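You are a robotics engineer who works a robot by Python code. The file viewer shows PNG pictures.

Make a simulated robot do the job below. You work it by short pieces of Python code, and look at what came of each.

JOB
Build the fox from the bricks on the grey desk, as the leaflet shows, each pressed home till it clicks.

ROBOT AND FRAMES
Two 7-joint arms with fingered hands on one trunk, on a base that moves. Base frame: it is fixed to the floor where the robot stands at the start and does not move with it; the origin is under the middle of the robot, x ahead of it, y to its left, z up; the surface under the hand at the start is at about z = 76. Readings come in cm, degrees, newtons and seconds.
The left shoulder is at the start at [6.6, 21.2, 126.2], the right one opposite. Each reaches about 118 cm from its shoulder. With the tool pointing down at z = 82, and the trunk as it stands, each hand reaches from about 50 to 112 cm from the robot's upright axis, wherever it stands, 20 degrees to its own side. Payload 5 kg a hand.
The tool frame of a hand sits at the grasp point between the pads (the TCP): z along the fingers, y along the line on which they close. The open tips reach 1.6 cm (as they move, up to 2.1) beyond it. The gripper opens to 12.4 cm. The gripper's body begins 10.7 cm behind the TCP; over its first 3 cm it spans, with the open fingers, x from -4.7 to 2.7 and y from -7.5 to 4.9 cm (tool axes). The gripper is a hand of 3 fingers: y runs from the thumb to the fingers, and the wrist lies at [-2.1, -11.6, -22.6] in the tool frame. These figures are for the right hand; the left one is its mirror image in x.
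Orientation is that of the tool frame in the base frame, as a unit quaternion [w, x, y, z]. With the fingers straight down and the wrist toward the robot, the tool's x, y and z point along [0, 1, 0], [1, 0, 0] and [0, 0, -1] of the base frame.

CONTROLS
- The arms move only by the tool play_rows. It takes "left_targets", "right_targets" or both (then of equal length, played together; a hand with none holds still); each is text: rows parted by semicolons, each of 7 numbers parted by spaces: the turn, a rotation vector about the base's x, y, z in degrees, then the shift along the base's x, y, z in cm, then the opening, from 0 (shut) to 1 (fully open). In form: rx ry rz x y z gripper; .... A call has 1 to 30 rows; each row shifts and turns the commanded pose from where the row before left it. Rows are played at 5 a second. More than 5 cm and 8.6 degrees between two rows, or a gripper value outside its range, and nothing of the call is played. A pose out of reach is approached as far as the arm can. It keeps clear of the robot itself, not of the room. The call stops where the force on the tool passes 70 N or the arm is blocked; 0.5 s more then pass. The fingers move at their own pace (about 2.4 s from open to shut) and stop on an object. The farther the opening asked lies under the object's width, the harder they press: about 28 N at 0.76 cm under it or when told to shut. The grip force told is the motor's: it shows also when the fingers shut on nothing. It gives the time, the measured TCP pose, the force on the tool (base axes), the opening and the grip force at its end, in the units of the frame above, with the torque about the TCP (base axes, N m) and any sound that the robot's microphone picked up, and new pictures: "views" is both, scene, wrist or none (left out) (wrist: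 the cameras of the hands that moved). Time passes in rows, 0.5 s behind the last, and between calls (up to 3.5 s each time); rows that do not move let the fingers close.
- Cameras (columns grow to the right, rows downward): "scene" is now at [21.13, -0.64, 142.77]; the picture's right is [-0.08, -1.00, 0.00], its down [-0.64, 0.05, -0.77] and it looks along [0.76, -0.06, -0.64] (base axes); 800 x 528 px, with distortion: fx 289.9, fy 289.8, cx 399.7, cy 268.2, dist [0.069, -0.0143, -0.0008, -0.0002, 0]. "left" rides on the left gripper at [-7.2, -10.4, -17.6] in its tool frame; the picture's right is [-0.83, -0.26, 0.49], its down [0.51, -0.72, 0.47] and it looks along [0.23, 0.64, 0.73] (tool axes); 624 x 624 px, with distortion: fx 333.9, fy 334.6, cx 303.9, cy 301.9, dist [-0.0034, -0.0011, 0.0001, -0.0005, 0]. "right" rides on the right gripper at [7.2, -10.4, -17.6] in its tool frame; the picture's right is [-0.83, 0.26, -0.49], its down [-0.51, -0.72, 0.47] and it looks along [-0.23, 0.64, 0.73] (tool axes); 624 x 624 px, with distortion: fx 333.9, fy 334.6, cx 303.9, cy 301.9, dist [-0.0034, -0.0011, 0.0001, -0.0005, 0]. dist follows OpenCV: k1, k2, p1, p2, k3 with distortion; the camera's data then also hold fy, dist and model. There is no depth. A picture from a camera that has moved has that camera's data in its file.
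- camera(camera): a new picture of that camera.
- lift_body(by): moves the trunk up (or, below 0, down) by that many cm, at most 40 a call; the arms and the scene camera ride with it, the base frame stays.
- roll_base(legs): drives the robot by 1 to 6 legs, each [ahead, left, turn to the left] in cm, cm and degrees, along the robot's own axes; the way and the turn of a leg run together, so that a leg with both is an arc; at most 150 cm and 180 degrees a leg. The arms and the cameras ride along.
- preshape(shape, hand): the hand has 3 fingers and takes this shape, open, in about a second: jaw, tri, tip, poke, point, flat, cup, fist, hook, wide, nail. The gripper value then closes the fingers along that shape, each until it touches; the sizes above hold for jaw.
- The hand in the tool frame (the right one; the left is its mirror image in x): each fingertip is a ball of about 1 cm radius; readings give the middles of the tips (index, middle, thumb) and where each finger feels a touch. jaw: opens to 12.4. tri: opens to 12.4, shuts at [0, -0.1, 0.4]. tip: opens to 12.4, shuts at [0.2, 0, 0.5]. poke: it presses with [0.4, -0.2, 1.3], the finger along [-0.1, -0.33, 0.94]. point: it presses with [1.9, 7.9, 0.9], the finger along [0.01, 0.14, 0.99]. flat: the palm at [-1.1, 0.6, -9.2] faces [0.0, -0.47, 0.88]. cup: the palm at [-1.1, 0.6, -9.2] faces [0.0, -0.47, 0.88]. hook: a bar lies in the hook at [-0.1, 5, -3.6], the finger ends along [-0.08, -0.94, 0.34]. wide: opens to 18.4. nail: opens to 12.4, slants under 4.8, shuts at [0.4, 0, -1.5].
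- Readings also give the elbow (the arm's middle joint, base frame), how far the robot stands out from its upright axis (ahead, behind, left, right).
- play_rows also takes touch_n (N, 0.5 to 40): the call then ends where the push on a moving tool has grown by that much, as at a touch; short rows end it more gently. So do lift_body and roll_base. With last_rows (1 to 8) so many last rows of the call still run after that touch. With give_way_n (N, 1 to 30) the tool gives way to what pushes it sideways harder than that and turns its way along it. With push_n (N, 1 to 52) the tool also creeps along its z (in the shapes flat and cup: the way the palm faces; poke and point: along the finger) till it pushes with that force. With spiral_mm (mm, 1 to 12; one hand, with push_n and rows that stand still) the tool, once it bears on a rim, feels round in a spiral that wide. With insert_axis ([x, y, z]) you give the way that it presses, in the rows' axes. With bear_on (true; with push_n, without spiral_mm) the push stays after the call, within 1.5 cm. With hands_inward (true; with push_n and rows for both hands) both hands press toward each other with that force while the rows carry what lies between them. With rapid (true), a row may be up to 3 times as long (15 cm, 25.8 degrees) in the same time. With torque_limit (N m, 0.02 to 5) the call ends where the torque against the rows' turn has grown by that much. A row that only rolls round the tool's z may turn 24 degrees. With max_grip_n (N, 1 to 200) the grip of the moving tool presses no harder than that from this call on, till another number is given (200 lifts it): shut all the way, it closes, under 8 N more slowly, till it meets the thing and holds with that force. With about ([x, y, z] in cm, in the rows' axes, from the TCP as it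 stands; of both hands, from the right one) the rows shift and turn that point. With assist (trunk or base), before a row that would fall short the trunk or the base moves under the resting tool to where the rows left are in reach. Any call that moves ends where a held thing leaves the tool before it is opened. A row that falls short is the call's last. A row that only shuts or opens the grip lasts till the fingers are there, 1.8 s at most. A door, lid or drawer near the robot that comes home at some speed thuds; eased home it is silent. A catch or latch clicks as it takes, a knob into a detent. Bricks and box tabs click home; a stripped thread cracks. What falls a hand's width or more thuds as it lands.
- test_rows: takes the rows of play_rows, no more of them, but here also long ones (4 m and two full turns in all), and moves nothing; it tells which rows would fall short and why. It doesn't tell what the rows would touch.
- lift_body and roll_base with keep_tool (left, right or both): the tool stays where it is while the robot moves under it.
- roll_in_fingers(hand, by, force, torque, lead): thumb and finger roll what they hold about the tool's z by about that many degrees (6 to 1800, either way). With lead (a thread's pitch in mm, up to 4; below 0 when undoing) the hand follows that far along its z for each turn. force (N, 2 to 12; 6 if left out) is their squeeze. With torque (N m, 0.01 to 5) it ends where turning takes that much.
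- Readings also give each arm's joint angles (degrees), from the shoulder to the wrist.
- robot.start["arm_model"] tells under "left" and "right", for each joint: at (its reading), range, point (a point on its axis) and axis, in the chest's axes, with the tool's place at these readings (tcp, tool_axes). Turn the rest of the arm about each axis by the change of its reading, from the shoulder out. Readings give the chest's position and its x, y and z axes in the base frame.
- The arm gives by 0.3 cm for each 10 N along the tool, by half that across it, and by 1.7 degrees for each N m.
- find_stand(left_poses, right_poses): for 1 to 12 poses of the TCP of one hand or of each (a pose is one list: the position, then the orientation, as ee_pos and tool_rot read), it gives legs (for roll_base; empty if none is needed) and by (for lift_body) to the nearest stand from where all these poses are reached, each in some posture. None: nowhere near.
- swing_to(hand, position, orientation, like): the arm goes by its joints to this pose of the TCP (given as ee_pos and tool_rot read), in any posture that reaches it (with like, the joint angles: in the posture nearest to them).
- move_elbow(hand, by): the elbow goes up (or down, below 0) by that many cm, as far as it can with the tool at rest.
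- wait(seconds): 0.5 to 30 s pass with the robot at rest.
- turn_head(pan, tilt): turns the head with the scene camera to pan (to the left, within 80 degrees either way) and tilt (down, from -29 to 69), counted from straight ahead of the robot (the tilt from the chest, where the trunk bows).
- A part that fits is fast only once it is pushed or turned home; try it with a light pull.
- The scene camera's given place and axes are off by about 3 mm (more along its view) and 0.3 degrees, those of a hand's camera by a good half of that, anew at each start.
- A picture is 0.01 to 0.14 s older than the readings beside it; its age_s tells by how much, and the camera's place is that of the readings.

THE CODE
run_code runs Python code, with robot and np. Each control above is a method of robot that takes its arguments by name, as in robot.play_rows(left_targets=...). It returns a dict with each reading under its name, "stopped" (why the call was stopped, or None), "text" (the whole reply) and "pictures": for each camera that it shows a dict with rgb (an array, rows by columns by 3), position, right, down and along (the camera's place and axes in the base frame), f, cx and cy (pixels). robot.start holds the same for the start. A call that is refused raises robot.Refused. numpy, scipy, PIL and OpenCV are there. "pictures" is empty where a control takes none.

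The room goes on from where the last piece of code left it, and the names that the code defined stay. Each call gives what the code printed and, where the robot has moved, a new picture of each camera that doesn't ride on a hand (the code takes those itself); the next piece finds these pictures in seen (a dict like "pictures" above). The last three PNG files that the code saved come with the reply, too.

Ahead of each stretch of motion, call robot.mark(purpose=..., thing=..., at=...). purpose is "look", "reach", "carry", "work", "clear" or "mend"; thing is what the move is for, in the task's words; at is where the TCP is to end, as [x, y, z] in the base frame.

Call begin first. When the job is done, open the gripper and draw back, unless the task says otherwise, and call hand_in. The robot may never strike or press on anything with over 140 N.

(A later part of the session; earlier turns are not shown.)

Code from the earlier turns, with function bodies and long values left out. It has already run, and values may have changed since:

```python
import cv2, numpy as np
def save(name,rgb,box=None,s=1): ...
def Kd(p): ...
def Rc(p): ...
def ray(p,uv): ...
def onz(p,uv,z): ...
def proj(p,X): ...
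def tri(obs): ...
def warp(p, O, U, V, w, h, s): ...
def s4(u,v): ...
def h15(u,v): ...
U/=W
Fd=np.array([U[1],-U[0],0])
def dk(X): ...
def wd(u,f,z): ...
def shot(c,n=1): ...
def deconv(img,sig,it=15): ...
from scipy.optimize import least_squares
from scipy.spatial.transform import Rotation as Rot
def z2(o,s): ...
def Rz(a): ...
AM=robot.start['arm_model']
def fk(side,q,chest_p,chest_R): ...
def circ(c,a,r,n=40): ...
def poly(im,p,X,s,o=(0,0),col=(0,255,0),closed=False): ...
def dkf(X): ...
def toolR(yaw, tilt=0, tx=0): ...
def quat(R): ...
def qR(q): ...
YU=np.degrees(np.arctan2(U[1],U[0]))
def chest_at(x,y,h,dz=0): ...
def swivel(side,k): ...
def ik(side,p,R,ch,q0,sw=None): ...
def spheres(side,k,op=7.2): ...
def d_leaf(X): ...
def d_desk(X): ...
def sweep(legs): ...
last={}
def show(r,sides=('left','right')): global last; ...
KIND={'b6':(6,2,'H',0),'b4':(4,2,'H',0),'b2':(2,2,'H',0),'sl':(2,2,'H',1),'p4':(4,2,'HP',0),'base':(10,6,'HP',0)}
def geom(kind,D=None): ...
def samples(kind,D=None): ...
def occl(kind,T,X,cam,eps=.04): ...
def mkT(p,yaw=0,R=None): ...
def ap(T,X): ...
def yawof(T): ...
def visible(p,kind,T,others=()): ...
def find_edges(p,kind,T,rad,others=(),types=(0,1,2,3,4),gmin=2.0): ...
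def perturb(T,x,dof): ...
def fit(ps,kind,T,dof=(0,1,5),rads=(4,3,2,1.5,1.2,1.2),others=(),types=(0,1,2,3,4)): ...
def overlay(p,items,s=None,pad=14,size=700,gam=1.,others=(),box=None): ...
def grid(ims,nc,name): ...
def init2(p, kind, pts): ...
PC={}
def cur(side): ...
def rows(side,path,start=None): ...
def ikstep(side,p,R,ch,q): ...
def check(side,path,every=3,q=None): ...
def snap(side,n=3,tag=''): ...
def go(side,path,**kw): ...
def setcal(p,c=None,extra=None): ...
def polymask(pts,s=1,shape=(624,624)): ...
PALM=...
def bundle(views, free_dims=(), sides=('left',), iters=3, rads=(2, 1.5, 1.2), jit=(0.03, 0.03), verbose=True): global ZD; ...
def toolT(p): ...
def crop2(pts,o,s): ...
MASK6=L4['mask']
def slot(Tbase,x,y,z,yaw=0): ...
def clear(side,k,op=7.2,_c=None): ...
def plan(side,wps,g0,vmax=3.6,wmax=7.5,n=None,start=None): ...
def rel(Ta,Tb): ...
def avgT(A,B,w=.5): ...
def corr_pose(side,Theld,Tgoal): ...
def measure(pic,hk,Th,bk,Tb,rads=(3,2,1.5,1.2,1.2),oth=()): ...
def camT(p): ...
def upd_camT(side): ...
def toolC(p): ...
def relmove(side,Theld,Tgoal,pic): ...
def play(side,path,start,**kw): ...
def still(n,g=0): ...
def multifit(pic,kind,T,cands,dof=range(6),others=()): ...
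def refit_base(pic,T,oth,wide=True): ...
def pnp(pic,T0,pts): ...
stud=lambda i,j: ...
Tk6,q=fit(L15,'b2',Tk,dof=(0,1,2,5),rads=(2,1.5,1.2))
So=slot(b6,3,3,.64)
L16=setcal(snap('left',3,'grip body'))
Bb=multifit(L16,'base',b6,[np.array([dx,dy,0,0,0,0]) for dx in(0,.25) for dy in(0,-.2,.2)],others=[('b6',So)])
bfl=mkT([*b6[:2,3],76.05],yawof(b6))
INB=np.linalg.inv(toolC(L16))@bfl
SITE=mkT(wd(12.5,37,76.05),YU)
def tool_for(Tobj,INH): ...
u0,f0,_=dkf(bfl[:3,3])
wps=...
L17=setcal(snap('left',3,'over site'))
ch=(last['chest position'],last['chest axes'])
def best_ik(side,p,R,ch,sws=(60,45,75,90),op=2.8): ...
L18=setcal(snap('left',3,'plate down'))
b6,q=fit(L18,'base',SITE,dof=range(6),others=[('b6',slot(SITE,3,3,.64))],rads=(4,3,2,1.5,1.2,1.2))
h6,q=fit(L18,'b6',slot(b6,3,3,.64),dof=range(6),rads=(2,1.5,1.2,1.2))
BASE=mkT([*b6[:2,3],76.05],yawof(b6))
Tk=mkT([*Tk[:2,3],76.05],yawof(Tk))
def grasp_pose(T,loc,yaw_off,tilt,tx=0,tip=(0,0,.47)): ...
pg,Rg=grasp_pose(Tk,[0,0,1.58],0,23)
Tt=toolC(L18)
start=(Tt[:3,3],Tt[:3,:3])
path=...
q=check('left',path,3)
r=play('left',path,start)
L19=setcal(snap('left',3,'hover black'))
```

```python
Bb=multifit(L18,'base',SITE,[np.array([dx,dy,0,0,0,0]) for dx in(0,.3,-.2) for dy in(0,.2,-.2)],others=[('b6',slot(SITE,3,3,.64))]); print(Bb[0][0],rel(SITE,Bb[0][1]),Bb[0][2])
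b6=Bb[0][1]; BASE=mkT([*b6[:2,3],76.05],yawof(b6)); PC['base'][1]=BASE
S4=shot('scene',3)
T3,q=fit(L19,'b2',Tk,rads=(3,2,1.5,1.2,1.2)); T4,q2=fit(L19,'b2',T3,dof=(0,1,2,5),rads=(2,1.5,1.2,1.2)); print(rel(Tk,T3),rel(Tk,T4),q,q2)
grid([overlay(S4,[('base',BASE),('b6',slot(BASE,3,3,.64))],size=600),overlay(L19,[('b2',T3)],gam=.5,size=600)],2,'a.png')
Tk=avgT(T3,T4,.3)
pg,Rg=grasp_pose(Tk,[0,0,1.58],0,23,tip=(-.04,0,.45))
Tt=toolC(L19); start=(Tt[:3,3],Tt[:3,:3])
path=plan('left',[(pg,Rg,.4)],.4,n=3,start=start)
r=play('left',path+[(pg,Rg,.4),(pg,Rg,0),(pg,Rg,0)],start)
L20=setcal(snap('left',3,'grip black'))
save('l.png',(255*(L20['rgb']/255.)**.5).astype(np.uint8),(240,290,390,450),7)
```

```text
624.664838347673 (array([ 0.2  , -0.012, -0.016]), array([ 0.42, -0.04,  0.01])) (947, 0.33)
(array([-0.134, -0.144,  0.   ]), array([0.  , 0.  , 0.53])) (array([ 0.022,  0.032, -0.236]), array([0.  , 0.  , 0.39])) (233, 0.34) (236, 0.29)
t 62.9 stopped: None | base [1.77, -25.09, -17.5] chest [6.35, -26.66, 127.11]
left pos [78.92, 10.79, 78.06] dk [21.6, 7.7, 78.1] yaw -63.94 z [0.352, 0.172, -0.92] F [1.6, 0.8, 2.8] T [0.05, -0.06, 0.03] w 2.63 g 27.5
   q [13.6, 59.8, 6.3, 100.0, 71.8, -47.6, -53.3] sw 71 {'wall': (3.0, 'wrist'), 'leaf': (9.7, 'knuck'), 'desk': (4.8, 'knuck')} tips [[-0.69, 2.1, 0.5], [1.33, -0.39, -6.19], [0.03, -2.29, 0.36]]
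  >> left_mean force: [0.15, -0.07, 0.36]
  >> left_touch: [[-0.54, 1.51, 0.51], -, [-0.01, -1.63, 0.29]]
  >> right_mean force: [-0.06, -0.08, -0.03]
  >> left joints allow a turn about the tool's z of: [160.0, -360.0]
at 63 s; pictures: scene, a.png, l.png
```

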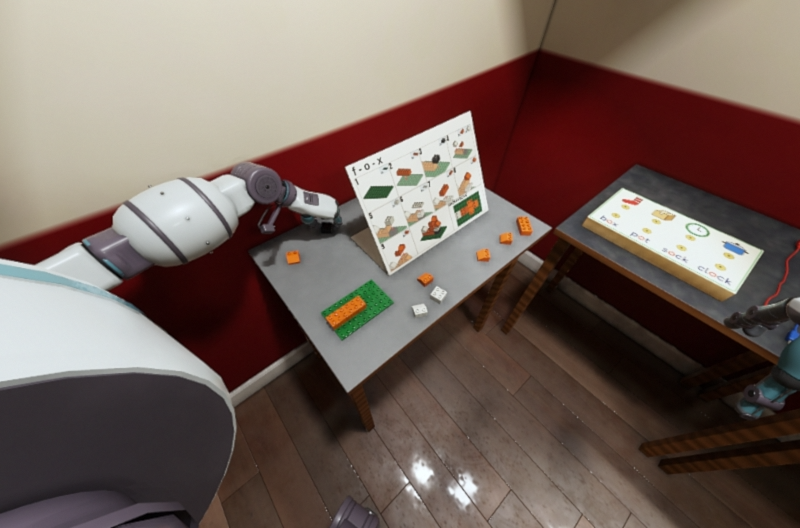

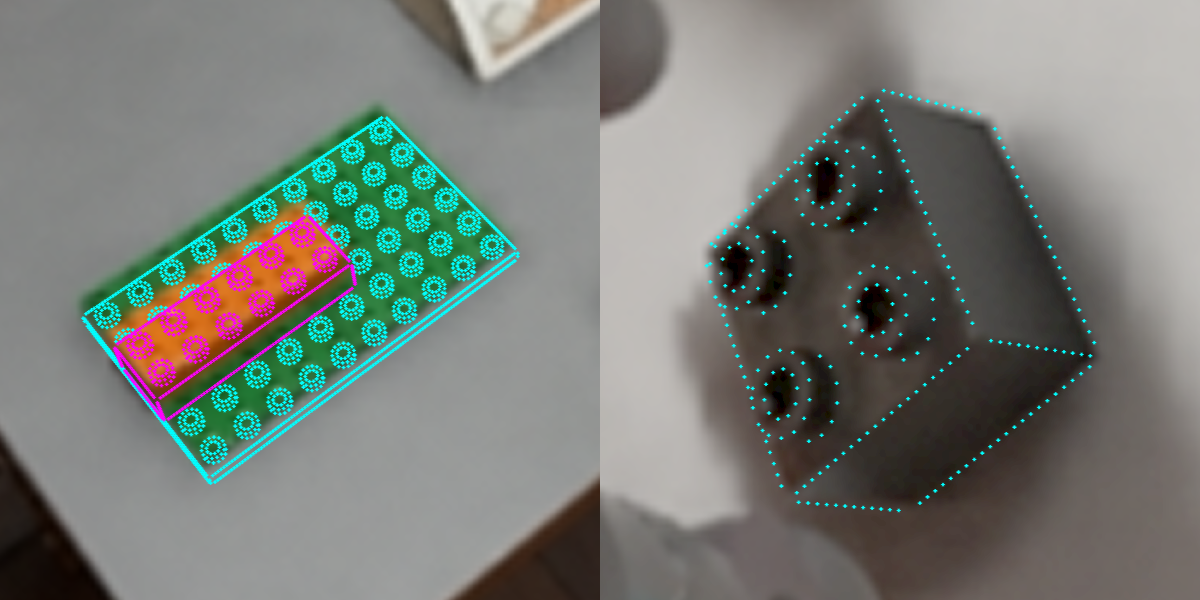

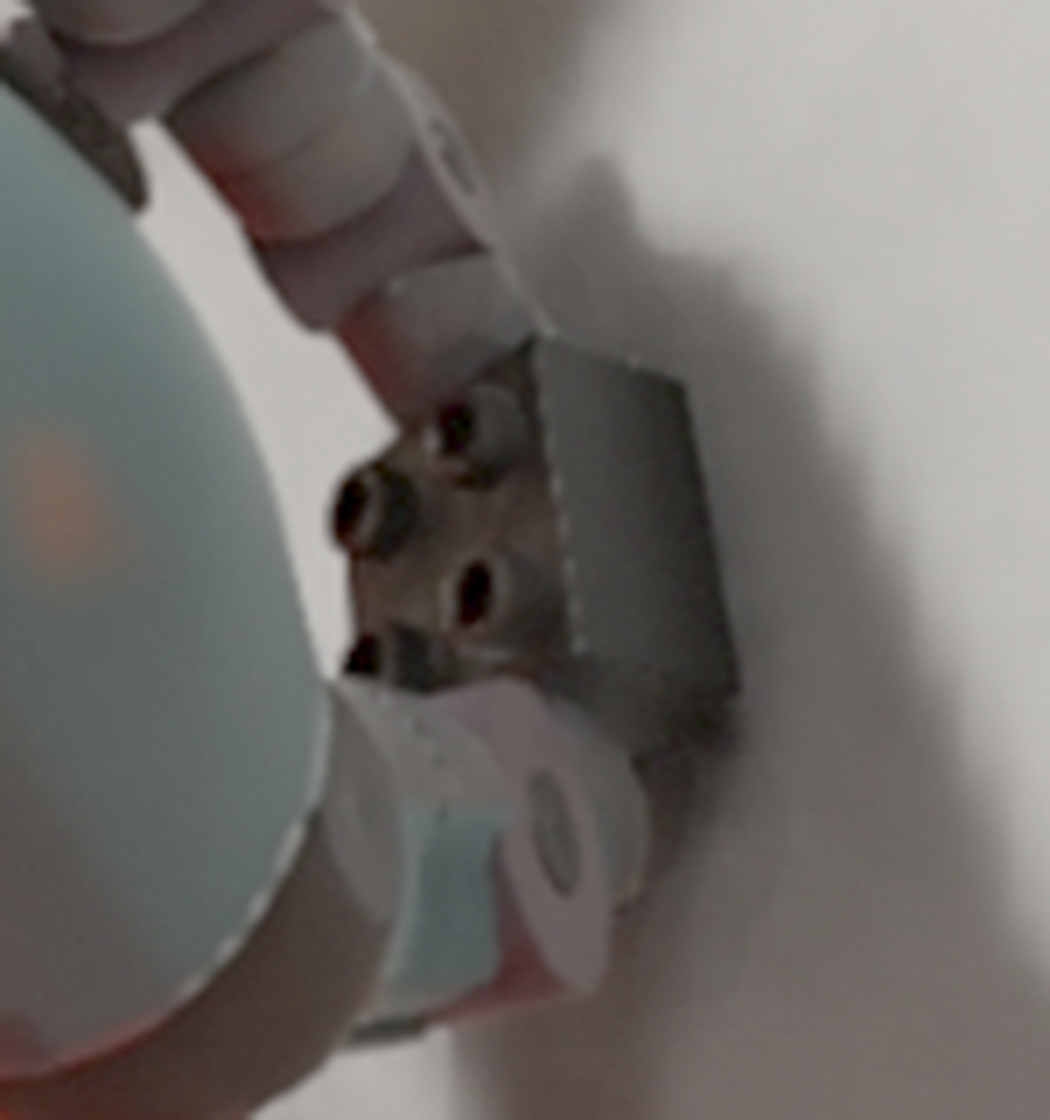

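```python
c7=z2((240,290),7)
L20['mask']=polymask([np.array(PALM)/2,crop2([(0,80),(200,330),(330,680),(520,680),(640,760),(650,880),(600,1000),(0,1120)],(240,290),7),crop2([(100,0),(350,0),(540,320),(400,420),(150,120)],(240,290),7)])
L20['mask']=cv2.erode(L20['mask'].astype(np.uint8),np.ones((3,3),np.uint8))>0
pts=[((1.58,-1.58,1.9),c7(535,338)),((1.58,-1.58,0),c7(686,382)),((-1.58,-1.58,0),c7(740,690)),((-1.58,-1.58,1.9),c7(578,655)),((.8,-.8,2.27),c7(453,425)),((-.8,-.8,2.27),c7(472,592)),((.8,.8,2.27),c7(353,505))]
Tq=pnp(L20,Tk,pts); h6,q=fit(L20,'b2',Tq,dof=range(6),rads=(2,1.5,1.2,1.2)); print(rel(Tk,Tq),rel(Tk,h6),q)
print('tips in brick frame',ap(np.linalg.inv(h6)@toolC(L20),last['left_fingertips']).round(2))
print('touch',ap(np.linalg.inv(h6)@toolC(L20),[[-0.54, 1.51, 0.51],[-0.01, -1.63, 0.29]]).round(2))
grid([overlay(L20,[('b2',h6)],gam=.5,size=700)],1,'a.png')
r=robot.wait(seconds=.5); show(r,['left'])
```

```text
pnp res 1.21
(array([0.078, 0.103, 0.203]), array([ 0.99,  5.39, -9.29])) (array([-0.079, -0.082,  0.346]), array([-1.06,  6.16, -8.1 ])) (129, 0.29)
tips in brick frame [[ 2.23 -0.03  1.42]
 [-0.86 -1.32  8.04]
 [-2.22 -0.05  1.35]]
touch [[ 1.63  0.03  1.4 ]
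 [-1.56 -0.02  1.47]]
t 63.4 stopped: None | base [1.76, -25.09, -17.5] chest [6.37, -26.65, 127.1]
left pos [79.02, 10.79, 77.9] dk [21.7, 7.7, 77.9] yaw -64.05 z [0.351, 0.171, -0.921] F [0.1, -0.2, 0.4] T [0.05, -0.03, -0.01] w 2.52 g 28.6
   q [13.6, 59.7, 6.3, 100.0, 71.8, -47.6, -53.3] sw 71 {'wall': (3.1, 'wrist'), 'leaf': (9.7, 'knuck'), 'desk': (4.7, 'knuck')} tips [[-0.24, 2.07, 0.49], [1.26, -0.42, -6.77], [0.08, -2.38, 0.32]]
  >> left_mean force: [-0.33, -0.03, 0.24]
  >> left_touch: [[-0.12, 1.55, 0.55], -, [-0.07, -1.58, 0.33]]
  >> right_mean force: [-0.07, 0.02, 0.14]
at 63 s; pictures: scene, a.png
```

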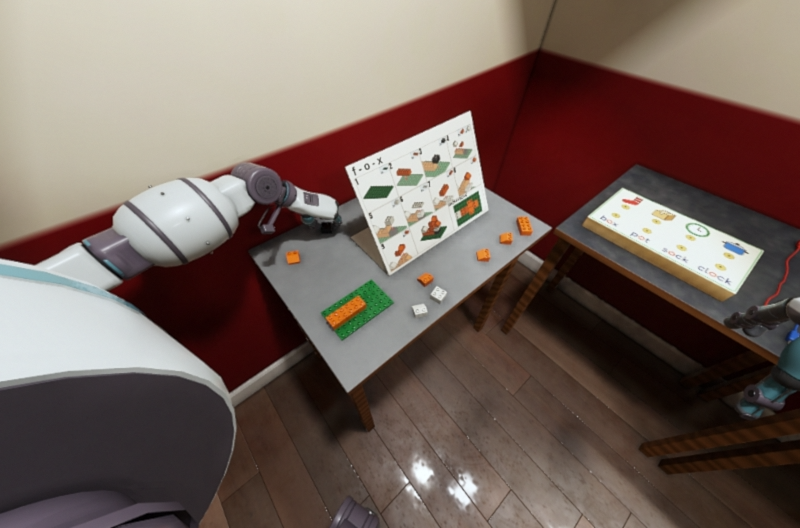

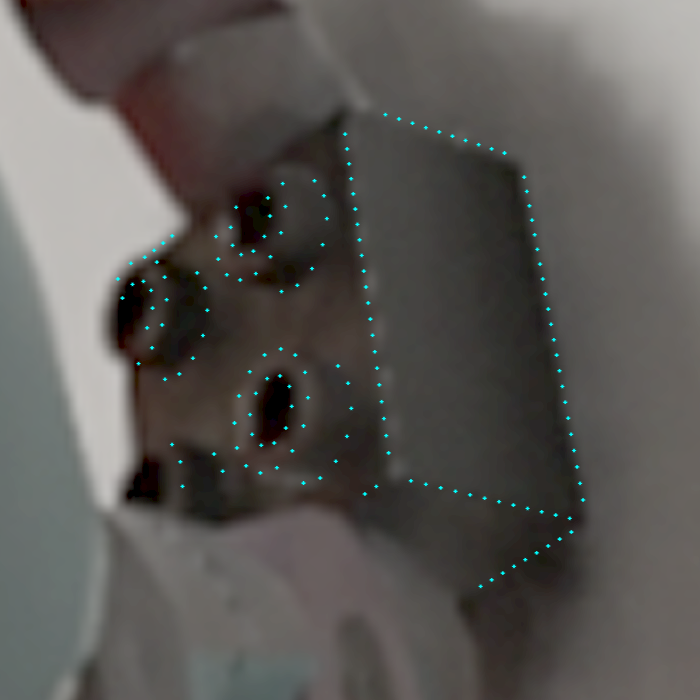

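```python
INH=np.linalg.inv(toolC(L20))@Tk
goal=slot(BASE,7,3,.64,-90)
ph,Rh=tool_for(slot(BASE,7.2,3,.64+2.2,-90),INH)
Tt=toolC(L20); start=(Tt[:3,3],Tt[:3,:3])
path=plan('left',[(start[0]+[0,0,2.5]+Fd*1.0-U*.5,start[1],0),(wd(17,21,84),toolR(-92,23),0),(ph+[0,0,1.5]-Fd*3,Rh,0),(ph,Rh,0)],0,vmax=3.2,start=start)
q=check('left',path,3)
robot.mark(purpose='carry',thing='black 2x2 brick to the end of the 2x6 (step 3)',at=tool_for(goal,INH)[0].round(1).tolist())
r=play('left',path,start)
L21=setcal(snap('left',4,'black over site'))
save('l.png',(255*(L21['rgb']/255.)**.6).astype(np.uint8),(200,230,520,550),4)
```

```text
0 [21.5, 7.9, 79.2] err 0.0 sw 72 [12.0, 60.0, 8.0, 101.0, 72.0, -48.0, -52.0] {'wall': (3.3, 'wrist'), 'leaf': (9.8, 'knuck'), 'desk': (6.0, 'knuck')}
   3 [18.9, 14.1, 83.1] err 0.0 sw 75 [3.0, 63.0, 16.0, 110.0, 83.0, -52.0, -64.0] {'wall': (6.2, 'wrist'), 'leaf': (6.4, 'hand'), 'desk': (9.9, 'knuck')}
   6 [16.8, 23.3, 84.0] err 0.0 sw 76 [-0.0, 64.0, 16.0, 117.0, 92.0, -57.0, -79.0] {'wall': (10.8, 'fore'), 'leaf': (5.4, 'knuck'), 'desk': (10.7, 'knuck')}
   9 [16.3, 31.8, 83.1] err 0.0 sw 78 [8.0, 66.0, 4.0, 119.0, 98.0, -63.0, -93.0] {'wall': (9.9, 'elbow'), 'leaf': (10.1, 'thumb'), 'desk': (9.8, 'knuck')}
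   12 [16.2, 37.2, 81.1] err 0.0 sw 76 [13.0, 64.0, -4.0, 122.0, 95.0, -64.0, -94.0] {'wall': (10.3, 'elbow'), 'leaf': (10.4, 'thumb'), 'desk': (7.9, 'knuck')}
  worst {'wall': (3.3, 'wrist', 0), 'leaf': (4.7, 'knuck', 5), 'desk': (6.0, 'knuck', 0)} rows 13
t 66.5 stopped: None | base [1.76, -25.09, -17.5] chest [6.38, -26.66, 127.11]
left pos [57.47, -10.41, 81.06] dk [16.4, 37.4, 81.1] yaw -125.14 z [0.32, -0.223, -0.921] F [-0.6, 0.6, -0.1] T [0.0, -0.01, 0.01] w 2.53 g 28.0
   q [13.3, 62.8, -4.0, 122.0, 93.8, -64.8, -93.2] sw 75 {'wall': (10.7, 'elbow'), 'leaf': (10.3, 'thumb'), 'desk': (7.7, 'knuck')} tips [[-0.24, 2.07, 0.49], [1.32, -0.26, -7.15], [-0.23, -2.39, 0.33]]
  >> left_touch: [[-0.22, 1.53, 0.52], -, [-0.24, -1.7, 0.37]]
  >> left joints allow a turn about the tool's z of: [140.0, -120.0]
at 66 s; pictures: scene, l.png
```

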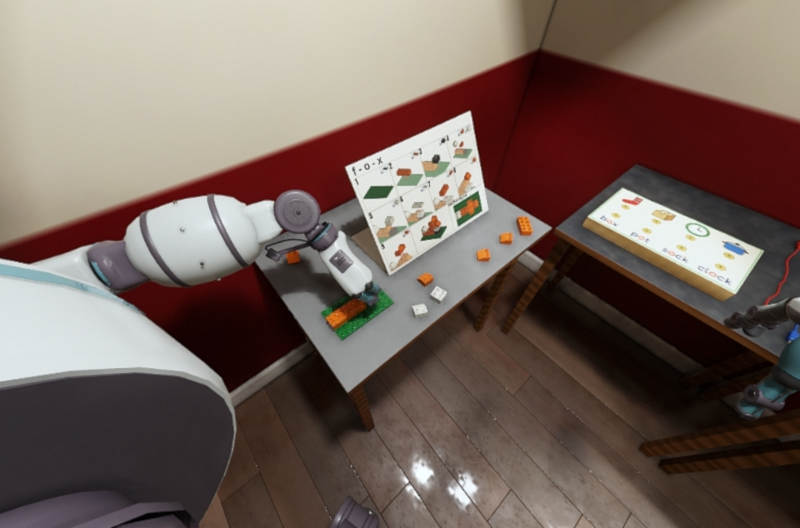

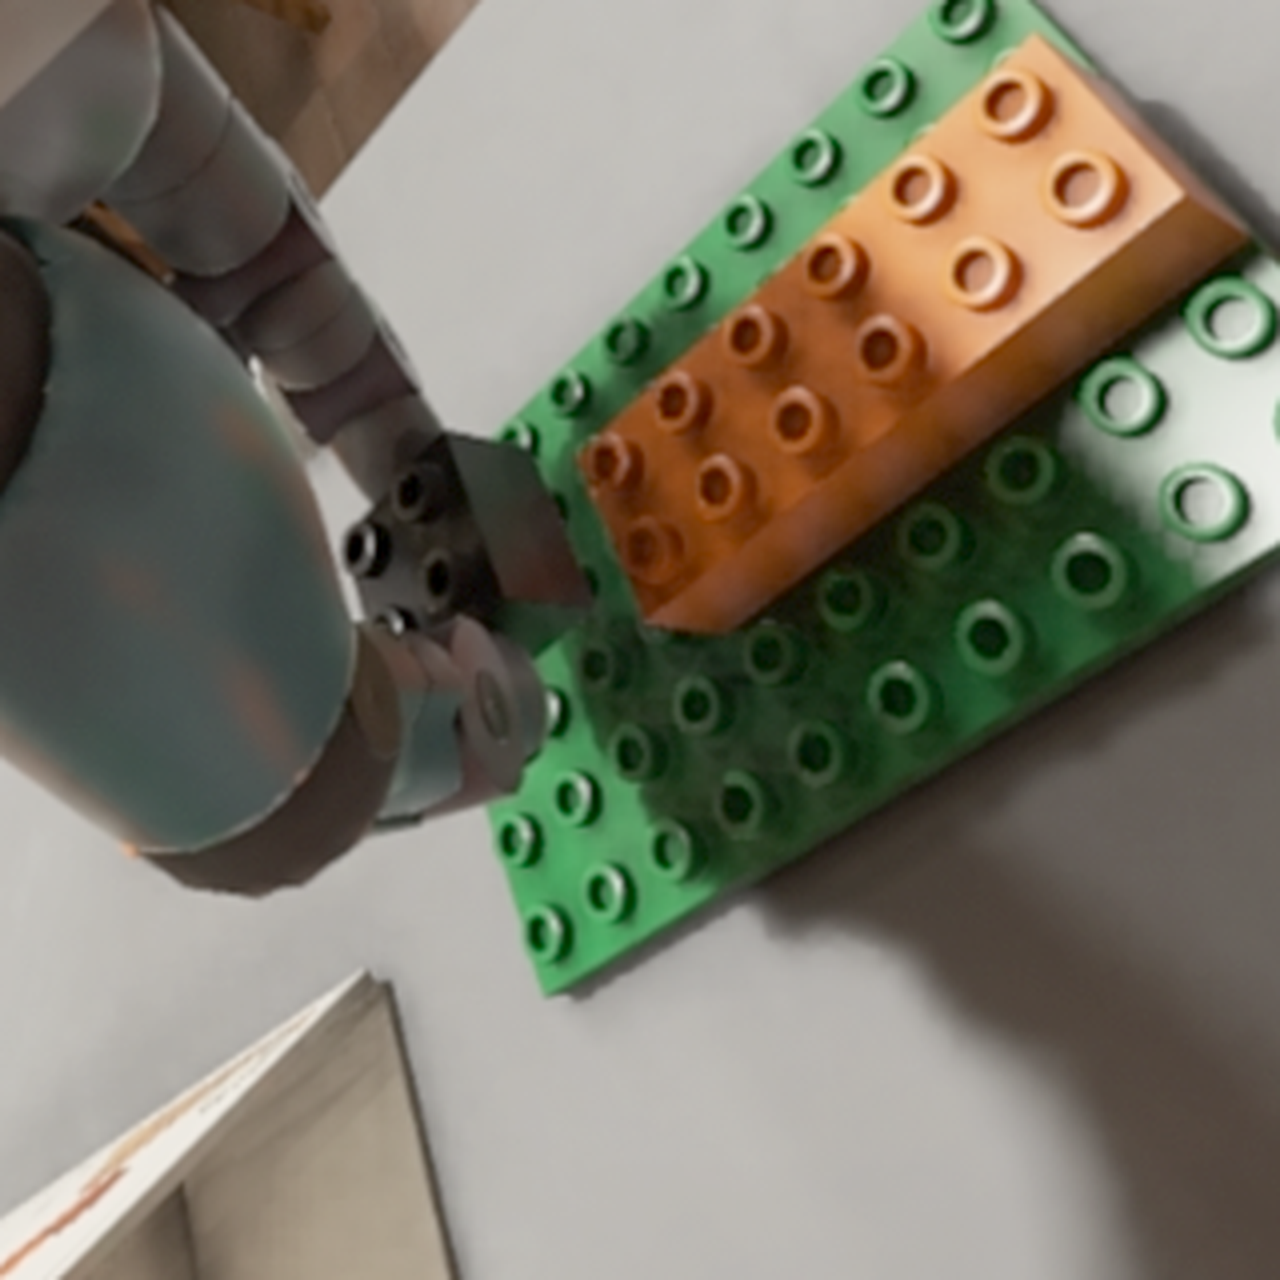

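```python
def loc(x,y,z,yaw=0): return mkT([(x-5)*1.6,(y-3)*1.6,z],yaw)
ASM=[('base',np.eye(4)),('b6',loc(3,3,.64))]
SAMP={k:samples(k)[0] for k in KIND}
def score(pic,items,extra=()):
    s=0
    for n,(k,T) in enumerate(items):
        i,uv,nn,w=find_edges(pic,k,T,1.0,[it for m,it in enumerate(items) if m!=n]+list(extra))
        if len(i): r=((proj(pic,ap(T,SAMP[k][i]))-uv)*nn).sum(1); s+=float((w*w*np.exp(-(r/.5)**2)).sum())
    return s
def fitA(pics,parts,T,dof=range(6),extra=(),rads=(2.4,2,1.5,1.2,1.2),prior=None):
    if isinstance(pics,dict): pics=[pics]
    dof=list(dof)
    for rad in rads:
        items=[(k,T@L_) for k,L_ in parts]; ob=[]
        for pic in pics:
            for n,(k,L_) in enumerate(parts):
                e=find_edges(pic,k,items[n][1],rad,[it for m,it in enumerate(items) if m!=n]+list(extra),(0,1,2,3,4) if rad<2.5 else (0,4))
                if len(e[0]): ob.append((pic,ap(L_,SAMP[k][e[0]]))+e[1:])
        c=rad*.35
        def f(x):
            T2=perturb(T,x,dof); r=np.concatenate([((proj(pic,ap(T2,X))-uv)*n).sum(1)*w for pic,X,uv,n,w in ob])
            r=np.sign(r)*c*np.sqrt(np.log1p((r/c)**2))
            return np.r_[r,prior(T2)] if prior else r
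        r=least_squares(f,np.zeros(len(dof))); T=perturb(T,r.x,dof)
    return T,(len(r.fun),round(float(np.sqrt(np.mean(r.fun**2))),2))
def find_asm(pic,T,extra=(),d=.25):
    best=[]
    for dx,dy in((0,0),(d,0),(-d,0),(0,d),(0,-d)):
        T1,q=fitA(pic,ASM,T@mkT([dx,dy,0]),dof=(0,1,2,5),extra=extra,rads=(2.4,2,1.5)); best.append((score(pic,[(k,T1@L_) for k,L_ in ASM],extra),T1))
    best.sort(key=lambda a:-a[0]); T1,q=fitA(pic,ASM,best[0][1],extra=extra,rads=(1.5,1.2,1.2))
    print('asm',round(best[0][0]),q,rel(T,T1)); return T1
def touches(side):
    line=[l for l in last['text'].split('\n') if l.startswith(side+'_touch')][0].split(':')[1]
    import re; return np.array([[float(a) for a in m.split(',')] for m in re.findall(r'\[([-0-9., ]+)\]',line)])
def find_held(pic,kind,T,axis,h=None,cands=None):
    # axis: brick axis along which the pinch closes; prior: tips lie evenly on both sides, at height h
    tp=ap(toolC(pic),pic['tips'][[0,2]]); th=np.array([-.06,0])
    def prior(T2):
        l=ap(np.linalg.inv(T2),tp); s=np.sign(l[0,axis])
        return [(l[:,axis].mean()*s+.05)/.08*1.2]+([(l[:,2].mean()-h)/.15*1.2] if h else [])
    best=[]
    for c in cands or [np.zeros(6)]+[np.eye(6)[i]*s*(.15 if i<3 else 4) for i in(0,1,3,4,5) for s in(-1,1)]:
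        T0=T@mkT(c[:3],R=Rot.from_rotvec(np.radians(c[3:])).as_matrix())
        T1,q=fitA(pic,[(kind,np.eye(4))],T0,prior=prior); best.append((score(pic,[(kind,T1)]),T1,q))
    best.sort(key=lambda a:-a[0]); sc,T1,q=best[0]
    print('held',[round(b[0]) for b in best[:4]],q,rel(T,T1),'tips',ap(np.linalg.inv(T1),tp).round(2).tolist()); return T1
MASK2=polymask([np.array(PALM)/2,crop2([(0,230),(200,290),(310,500),(360,625),(470,612),(548,680),(545,750),(510,800),(380,835),(250,900),(0,800)],(200,230),4),crop2([(150,0),(300,170),(440,425),(375,495),(170,270)],(200,230),4)])
MASK2=cv2.erode(MASK2.astype(np.uint8),np.ones((5,5),np.uint8))>0
L21['mask']=MASK2
H_=find_held(L21,'b2',toolC(L21)@INH,0,1.5)
A_=find_asm(L21,BASE,[('b2',H_)])
print('held vs slot',rel(slot(A_,7,3,.64,-90),H_))
def view(pic,held,A,name='a.png',gam=.6):
    items=([held] if held else [])+[(k,A@L_) for k,L_ in ASM]
    ims=[overlay(pic,items,gam=gam,size=800)]
    if held: ims.append(overlay(pic,[held],gam=gam,size=800,pad=20))
    grid(ims,len(ims),name)
view(L21,('b2',H_),A_)
```

```text
held [55, 55, 55, 54] (136, 0.21) (array([ 0.055, -0.014,  0.272]), array([-1.11,  0.53,  0.74])) tips [[2.17, -0.05, 1.45], [-2.29, -0.04, 1.55]]
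asm 910 (1819, 0.29) (array([-0.032,  0.003, -0.046]), array([ 0.24,  0.07, -0.08]))
held vs slot (array([0.407, 0.393, 2.367]), array([-1.13,  0.31,  0.83]))
at 66 s; pictures: a.png
```

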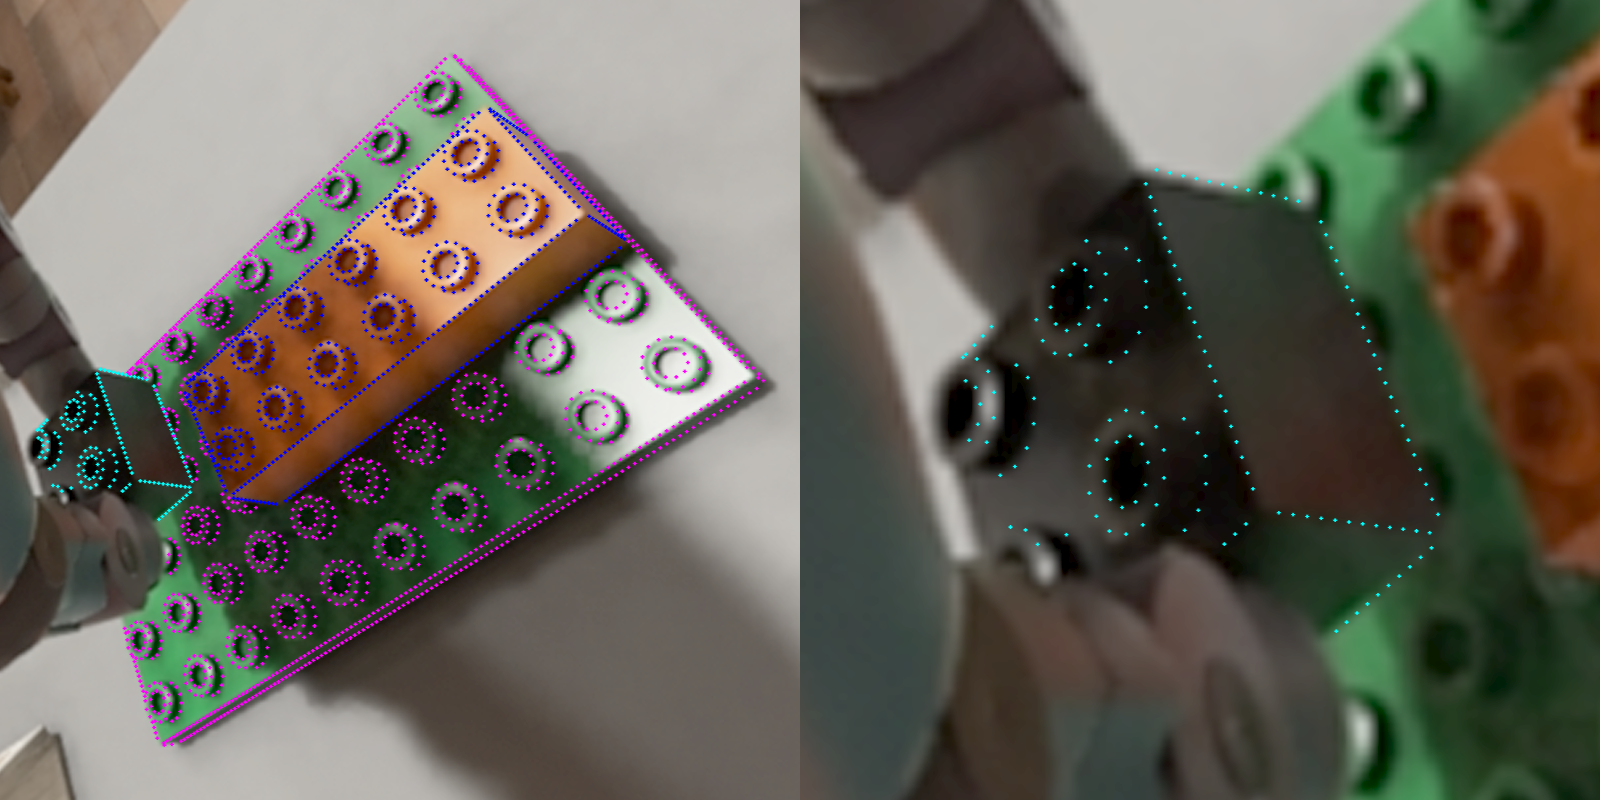

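```python
def lower(side,pic,H_,G,off=(0,0,0),z1=.75,n=3,g=0,touch=3):
    Tt=toolC(pic); start=(Tt[:3,3],Tt[:3,:3]); I=np.linalg.inv(Tt)@H_
    G2=G.copy(); G2[:3,3]+=np.array(off,float)
    p,R=tool_for(G2,I)
    h0=(H_[2,3]-G[2,3]); wps=[(p+[0,0,z1],R,g)]
    if h0>z1+.8: wps=[(p+[0,0,(h0+z1)/2],R,g)]+wps
    path=plan(side,wps,g,n=n,start=start)+[(p+[0,0,z],R,g) for z in np.arange(z1-.14,-.25,-.14)]
    return play(side,path,start,touch_n=touch),I
G=slot(A_,7,3,.64,-90); Xf=A_[:3,0]
r,INH=lower('left',L21,H_,G,off=Xf*.05)
L22=setcal(snap('left',4,'black touch')); L22['mask']=MASK2
A_=find_asm(L22,A_,[('b2',toolC(L22)@INH)])
def find_held(pic,kind,T,axis,h=None,cands=None,extra=()):
    tp=ap(toolC(pic),pic['tips'][[0,2]])
    def prior(T2):
        l=ap(np.linalg.inv(T2),tp); s=np.sign(l[0,axis])
        return [(l[:,axis].mean()*s+.05)/.08*1.2]+([(l[:,2].mean()-h)/.15*1.2] if h else [])
    best=[]
    for c in cands or [np.zeros(6)]+[np.eye(6)[i]*s*(.15 if i<3 else 4) for i in(0,1,3,4,5) for s in(-1,1)]:
        T0=T@mkT(c[:3],R=Rot.from_rotvec(np.radians(c[3:])).as_matrix())
        T1,q=fitA(pic,[(kind,np.eye(4))],T0,prior=prior,extra=extra); best.append((score(pic,[(kind,T1)],extra),T1,q))
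    best.sort(key=lambda a:-a[0]); sc,T1,q=best[0]
    print('held',[round(b[0]) for b in best[:4]],q,rel(T,T1),'tips',ap(np.linalg.inv(T1),tp).round(2).tolist()); return T1
def world(A): return [(k,A@L_) for k,L_ in ASM]
H_=find_held(L22,'b2',toolC(L22)@INH,0,1.5,extra=world(A_))
print('pred vs slot',rel(slot(A_,7,3,.64,-90),toolC(L22)@INH))
print('held vs slot',rel(slot(A_,7,3,.64,-90),H_))
view(L22,('b2',H_),A_)
```

```text
t 68.6 stopped: stopped in row 7 (left hand): the force on the tool changed by as much as was asked; the commanded pose now lies on the row's line, as far along as the tool got | base [1.76, -25.09, -17.5] chest [6.36, -26.65, 127.1]
left pos [57.49, -9.7, 79.05] dk [16.0, 36.8, 79.0] yaw -125.87 z [0.329, -0.248, -0.911] F [0.9, 0.2, 1.0] T [-0.02, 0.0, 0.01] w 2.53 g 28.0
   q [10.9, 61.8, -3.2, 120.2, 94.4, -63.6, -97.7] sw 75 {'wall': (11.4, 'elbow'), 'leaf': (10.4, 'thumb'), 'desk': (5.7, 'knuck')} tips [[-0.24, 2.07, 0.49], [1.32, -0.26, -7.15], [-0.11, -2.4, 0.32]]
  >> left_touch: [[-0.3, 1.52, 0.48], -, [-0.16, -1.8, 0.3]]
  >> left joints allow a turn about the tool's z of: [130.0, -120.0]
  >> stopped in row 7 (left hand): the force on the tool changed by as much as was asked; the commanded pose now lies on the row's line, as far along as the tool got
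asm 764 (1622, 0.29) (array([-0.147,  0.098, -0.061]), array([-0.06,  0.05,  0.07]))
held [29, 29, 28, 28] (99, 0.25) (array([-0.015,  0.037,  0.04 ]), array([-0.18,  0.38, -1.03])) tips [[2.18, -0.05, 1.43], [-2.3, -0.02, 1.56]]
pred vs slot (array([-0.125,  0.043,  0.379]), array([ 0.26, -0.2 ,  0.3 ]))
held vs slot (array([-0.141,  0.079,  0.419]), array([ 0.08,  0.18, -0.72]))
at 69 s; pictures: scene, a.png
```

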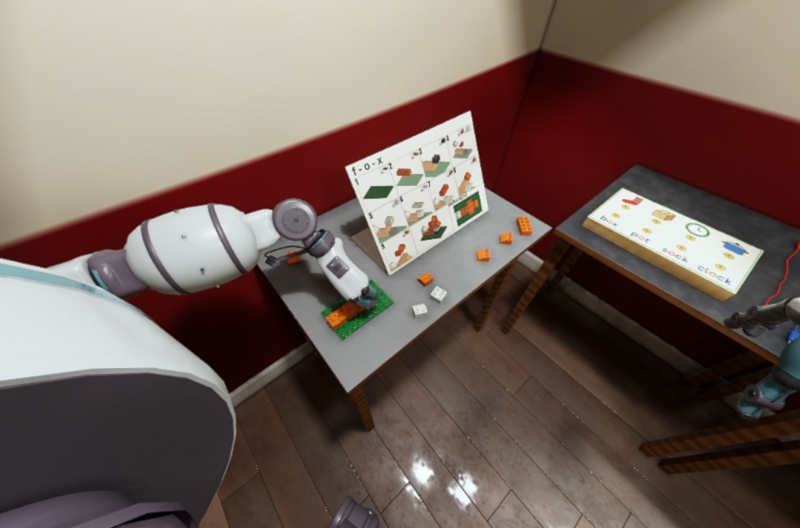

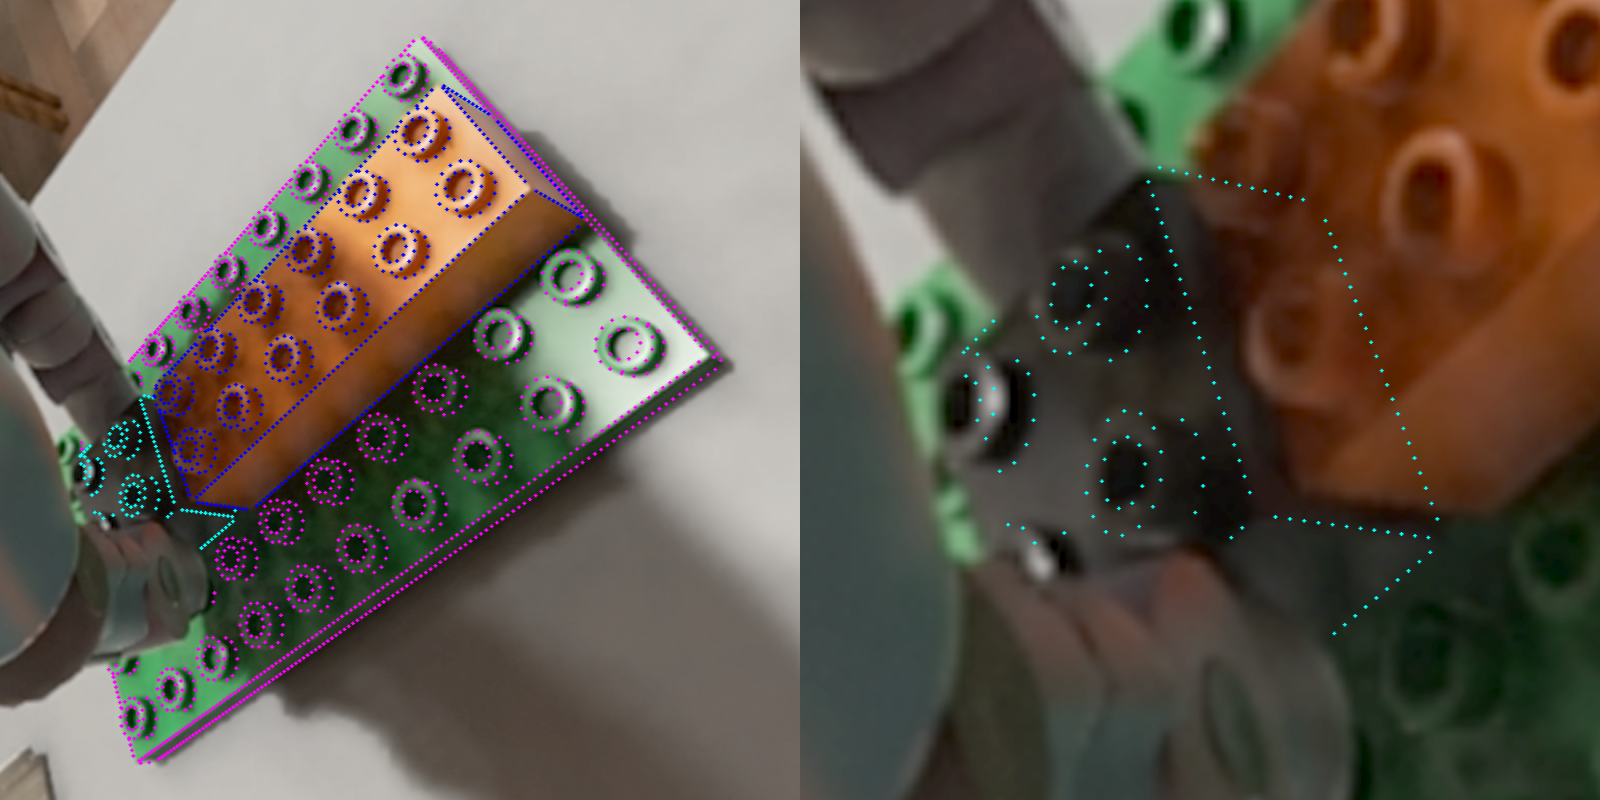

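```python
G=slot(A_,7,3,.64,-90)
d=G[:3,:3]@[.11,-.07,0]
txt=f'0 0 0 {d[0]/2:.3f} {d[1]/2:.3f} 0.12 0; 0 0 0 {d[0]/2:.3f} {d[1]/2:.3f} 0 0; 0 0 0 0 0 -0.08 0; 0 0 0 0 0 -0.1 0'
robot.mark(purpose='work',thing='press the black 2x2 brick home (step 3)',at=[57.4,-9.8,78.6])
r=robot.play_rows(left_targets=txt); show(r,['left'])
r=robot.play_rows(left_targets=still(6),push_n=20,insert_axis=[0,0,-1]); show(r,['left'])
L23=setcal(snap('left',4,'black pressed')); L23['mask']=MASK2
A_=find_asm(L23,A_,[('b2',toolC(L23)@INH)])
H_=find_held(L23,'b2',slot(A_,7,3,.74,-90),0,None,extra=world(A_))
print('pred vs slot',rel(slot(A_,7,3,.64,-90),toolC(L23)@INH))
print('held vs slot',rel(slot(A_,7,3,.64,-90),H_))
def view(pic,held,A,name='a.png',gam=.6):
    items=([held] if held else [])+world(A)
    ims=[overlay(pic,items,gam=gam,size=800)]
    if held: ims.append(overlay(pic,[held],gam=gam,size=800,pad=20,others=world(A)))
    grid(ims,len(ims),name)
view(L23,('b2',H_),A_,gam=.5)
```

```text
t 69.5 stopped: None | base [1.76, -25.09, -17.5] chest [6.37, -26.66, 127.1]
left pos [57.31, -9.83, 78.97] dk [15.9, 37.0, 79.0] yaw -125.86 z [0.331, -0.248, -0.91] F [0.0, -0.5, 0.4] T [-0.01, 0.04, -0.01] w 2.53 g 28.3
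   q [10.7, 61.8, -3.1, 120.4, 94.3, -63.5, -97.7] sw 75 {'wall': (11.4, 'elbow'), 'leaf': (10.5, 'thumb'), 'desk': (5.7, 'knuck')} tips [[-0.24, 2.07, 0.49], [1.32, -0.26, -7.15], [-0.11, -2.4, 0.32]]
  >> left_touch: [[-0.29, 1.52, 0.56], -, [-0.22, -1.63, 0.27]]
  >> left joints allow a turn about the tool's z of: [130.0, -120.0]
t 70.9 stopped: None | base [1.76, -25.09, -17.5] chest [6.18, -26.8, 127.03]
left pos [57.33, -9.57, 78.55] dk [15.8, 36.8, 78.6] yaw -125.55 z [0.332, -0.251, -0.909] F [0.0, 2.0, 19.2] T [-0.09, 0.02, 0.15] w 2.54 g 28.5
   q [10.3, 61.4, -3.2, 120.0, 94.1, -63.0, -98.2] sw 75 {'wall': (11.9, 'elbow'), 'leaf': (10.6, 'thumb'), 'desk': (5.1, 'knuck')} tips [[-0.22, 2.1, 0.47], [1.32, -0.26, -7.15], [-0.04, -2.45, 0.27]]
  >> left_mean force: [0.18, 1.12, 13.92]
  >> left_touch: [[-0.23, 1.74, 0.68], -, [-0.02, -1.77, 0.37]]
  >> right_mean force: [-0.07, -0.31, -0.04]
  >> left joints allow a turn about the tool's z of: [130.0, -120.0]
asm 754 (1594, 0.29) (array([0.034, 0.029, 0.11 ]), array([ 0.05,  0.01, -0.  ]))
held [35, 35, 35, 34] (91, 0.28) (array([-0.022, -0.02 ,  0.013]), array([ 1.14, -0.17,  0.71])) tips [[2.23, -0.11, 1.32], [-2.32, 0.05, 1.52]]
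pred vs slot (array([ 0.012, -0.102, -0.053]), array([ 0.53, -0.27,  0.53]))
held vs slot (array([-0.022, -0.02 ,  0.113]), array([ 1.14, -0.17,  0.71]))
at 71 s; pictures: scene, a.png
```

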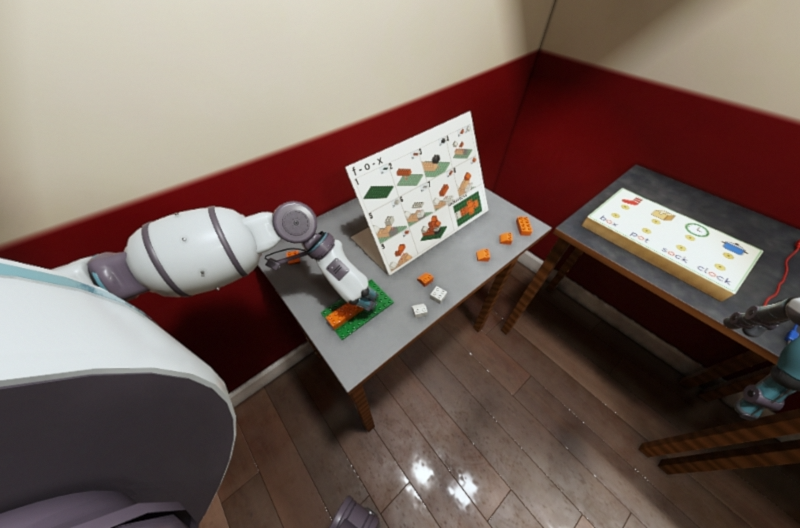

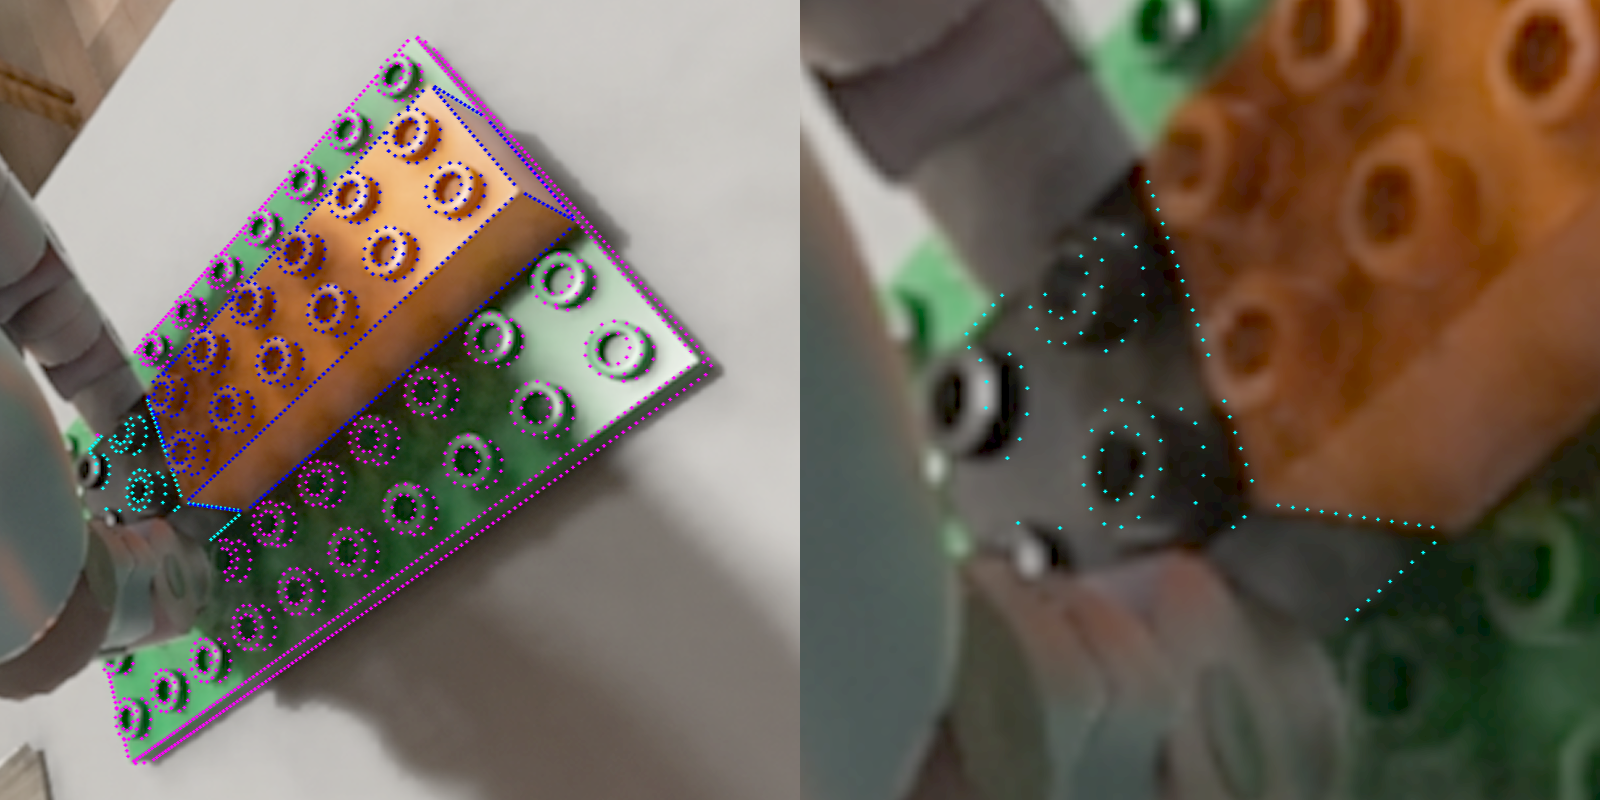

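```python
r=robot.play_rows(left_targets=still(5),push_n=32,insert_axis=[0,0,-1]); show(r,['left'])
L24=setcal(snap('left',4,'black pressed')); L24['mask']=MASK2
A_=find_asm(L24,A_,[('b2',H_)])
H_=find_held(L24,'b2',slot(A_,7,3,.68,-90),0,None,extra=world(A_))
print('held vs slot',rel(slot(A_,7,3,.64,-90),H_))
view(L24,('b2',H_),A_,gam=.5)
```

```text
t 72.1 stopped: None | base [1.76, -25.09, -17.5] chest [5.99, -26.67, 127.08]
left pos [57.31, -9.58, 78.53] dk [15.7, 36.8, 78.5] yaw -125.4 z [0.336, -0.25, -0.908] F [-1.9, 5.1, 31.2] T [-0.1, 0.02, 0.15] w 2.55 g 28.3
   q [10.3, 61.4, -3.2, 119.9, 94.1, -62.9, -98.3] sw 75 {'wall': (11.9, 'elbow'), 'leaf': (10.7, 'thumb'), 'desk': (5.2, 'knuck')} tips [[-0.22, 2.1, 0.47], [1.32, -0.26, -7.15], [-0.04, -2.45, 0.27]]
  >> left_mean force: [-0.7, 4.57, 29.14]
  >> left_touch: [[-0.23, 1.77, 0.81], -, [0.02, -1.88, 0.55]]
  >> right_mean force: [-0.01, 0.03, 0.38]
  >> left joints allow a turn about the tool's z of: [140.0, -120.0]
asm 753 (1587, 0.29) (array([ 0.025,  0.073, -0.087]), array([ 0.1 , -0.07, -0.05]))
held [35, 35, 35, 34] (90, 0.28) (array([-0.011,  0.002,  0.061]), array([ 1.36, -0.17,  0.81])) tips [[2.23, -0.15, 1.32], [-2.32, 0.02, 1.52]]
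held vs slot (array([-0.011,  0.002,  0.101]), array([ 1.36, -0.17,  0.81]))
at 72 s; pictures: scene, a.png
```

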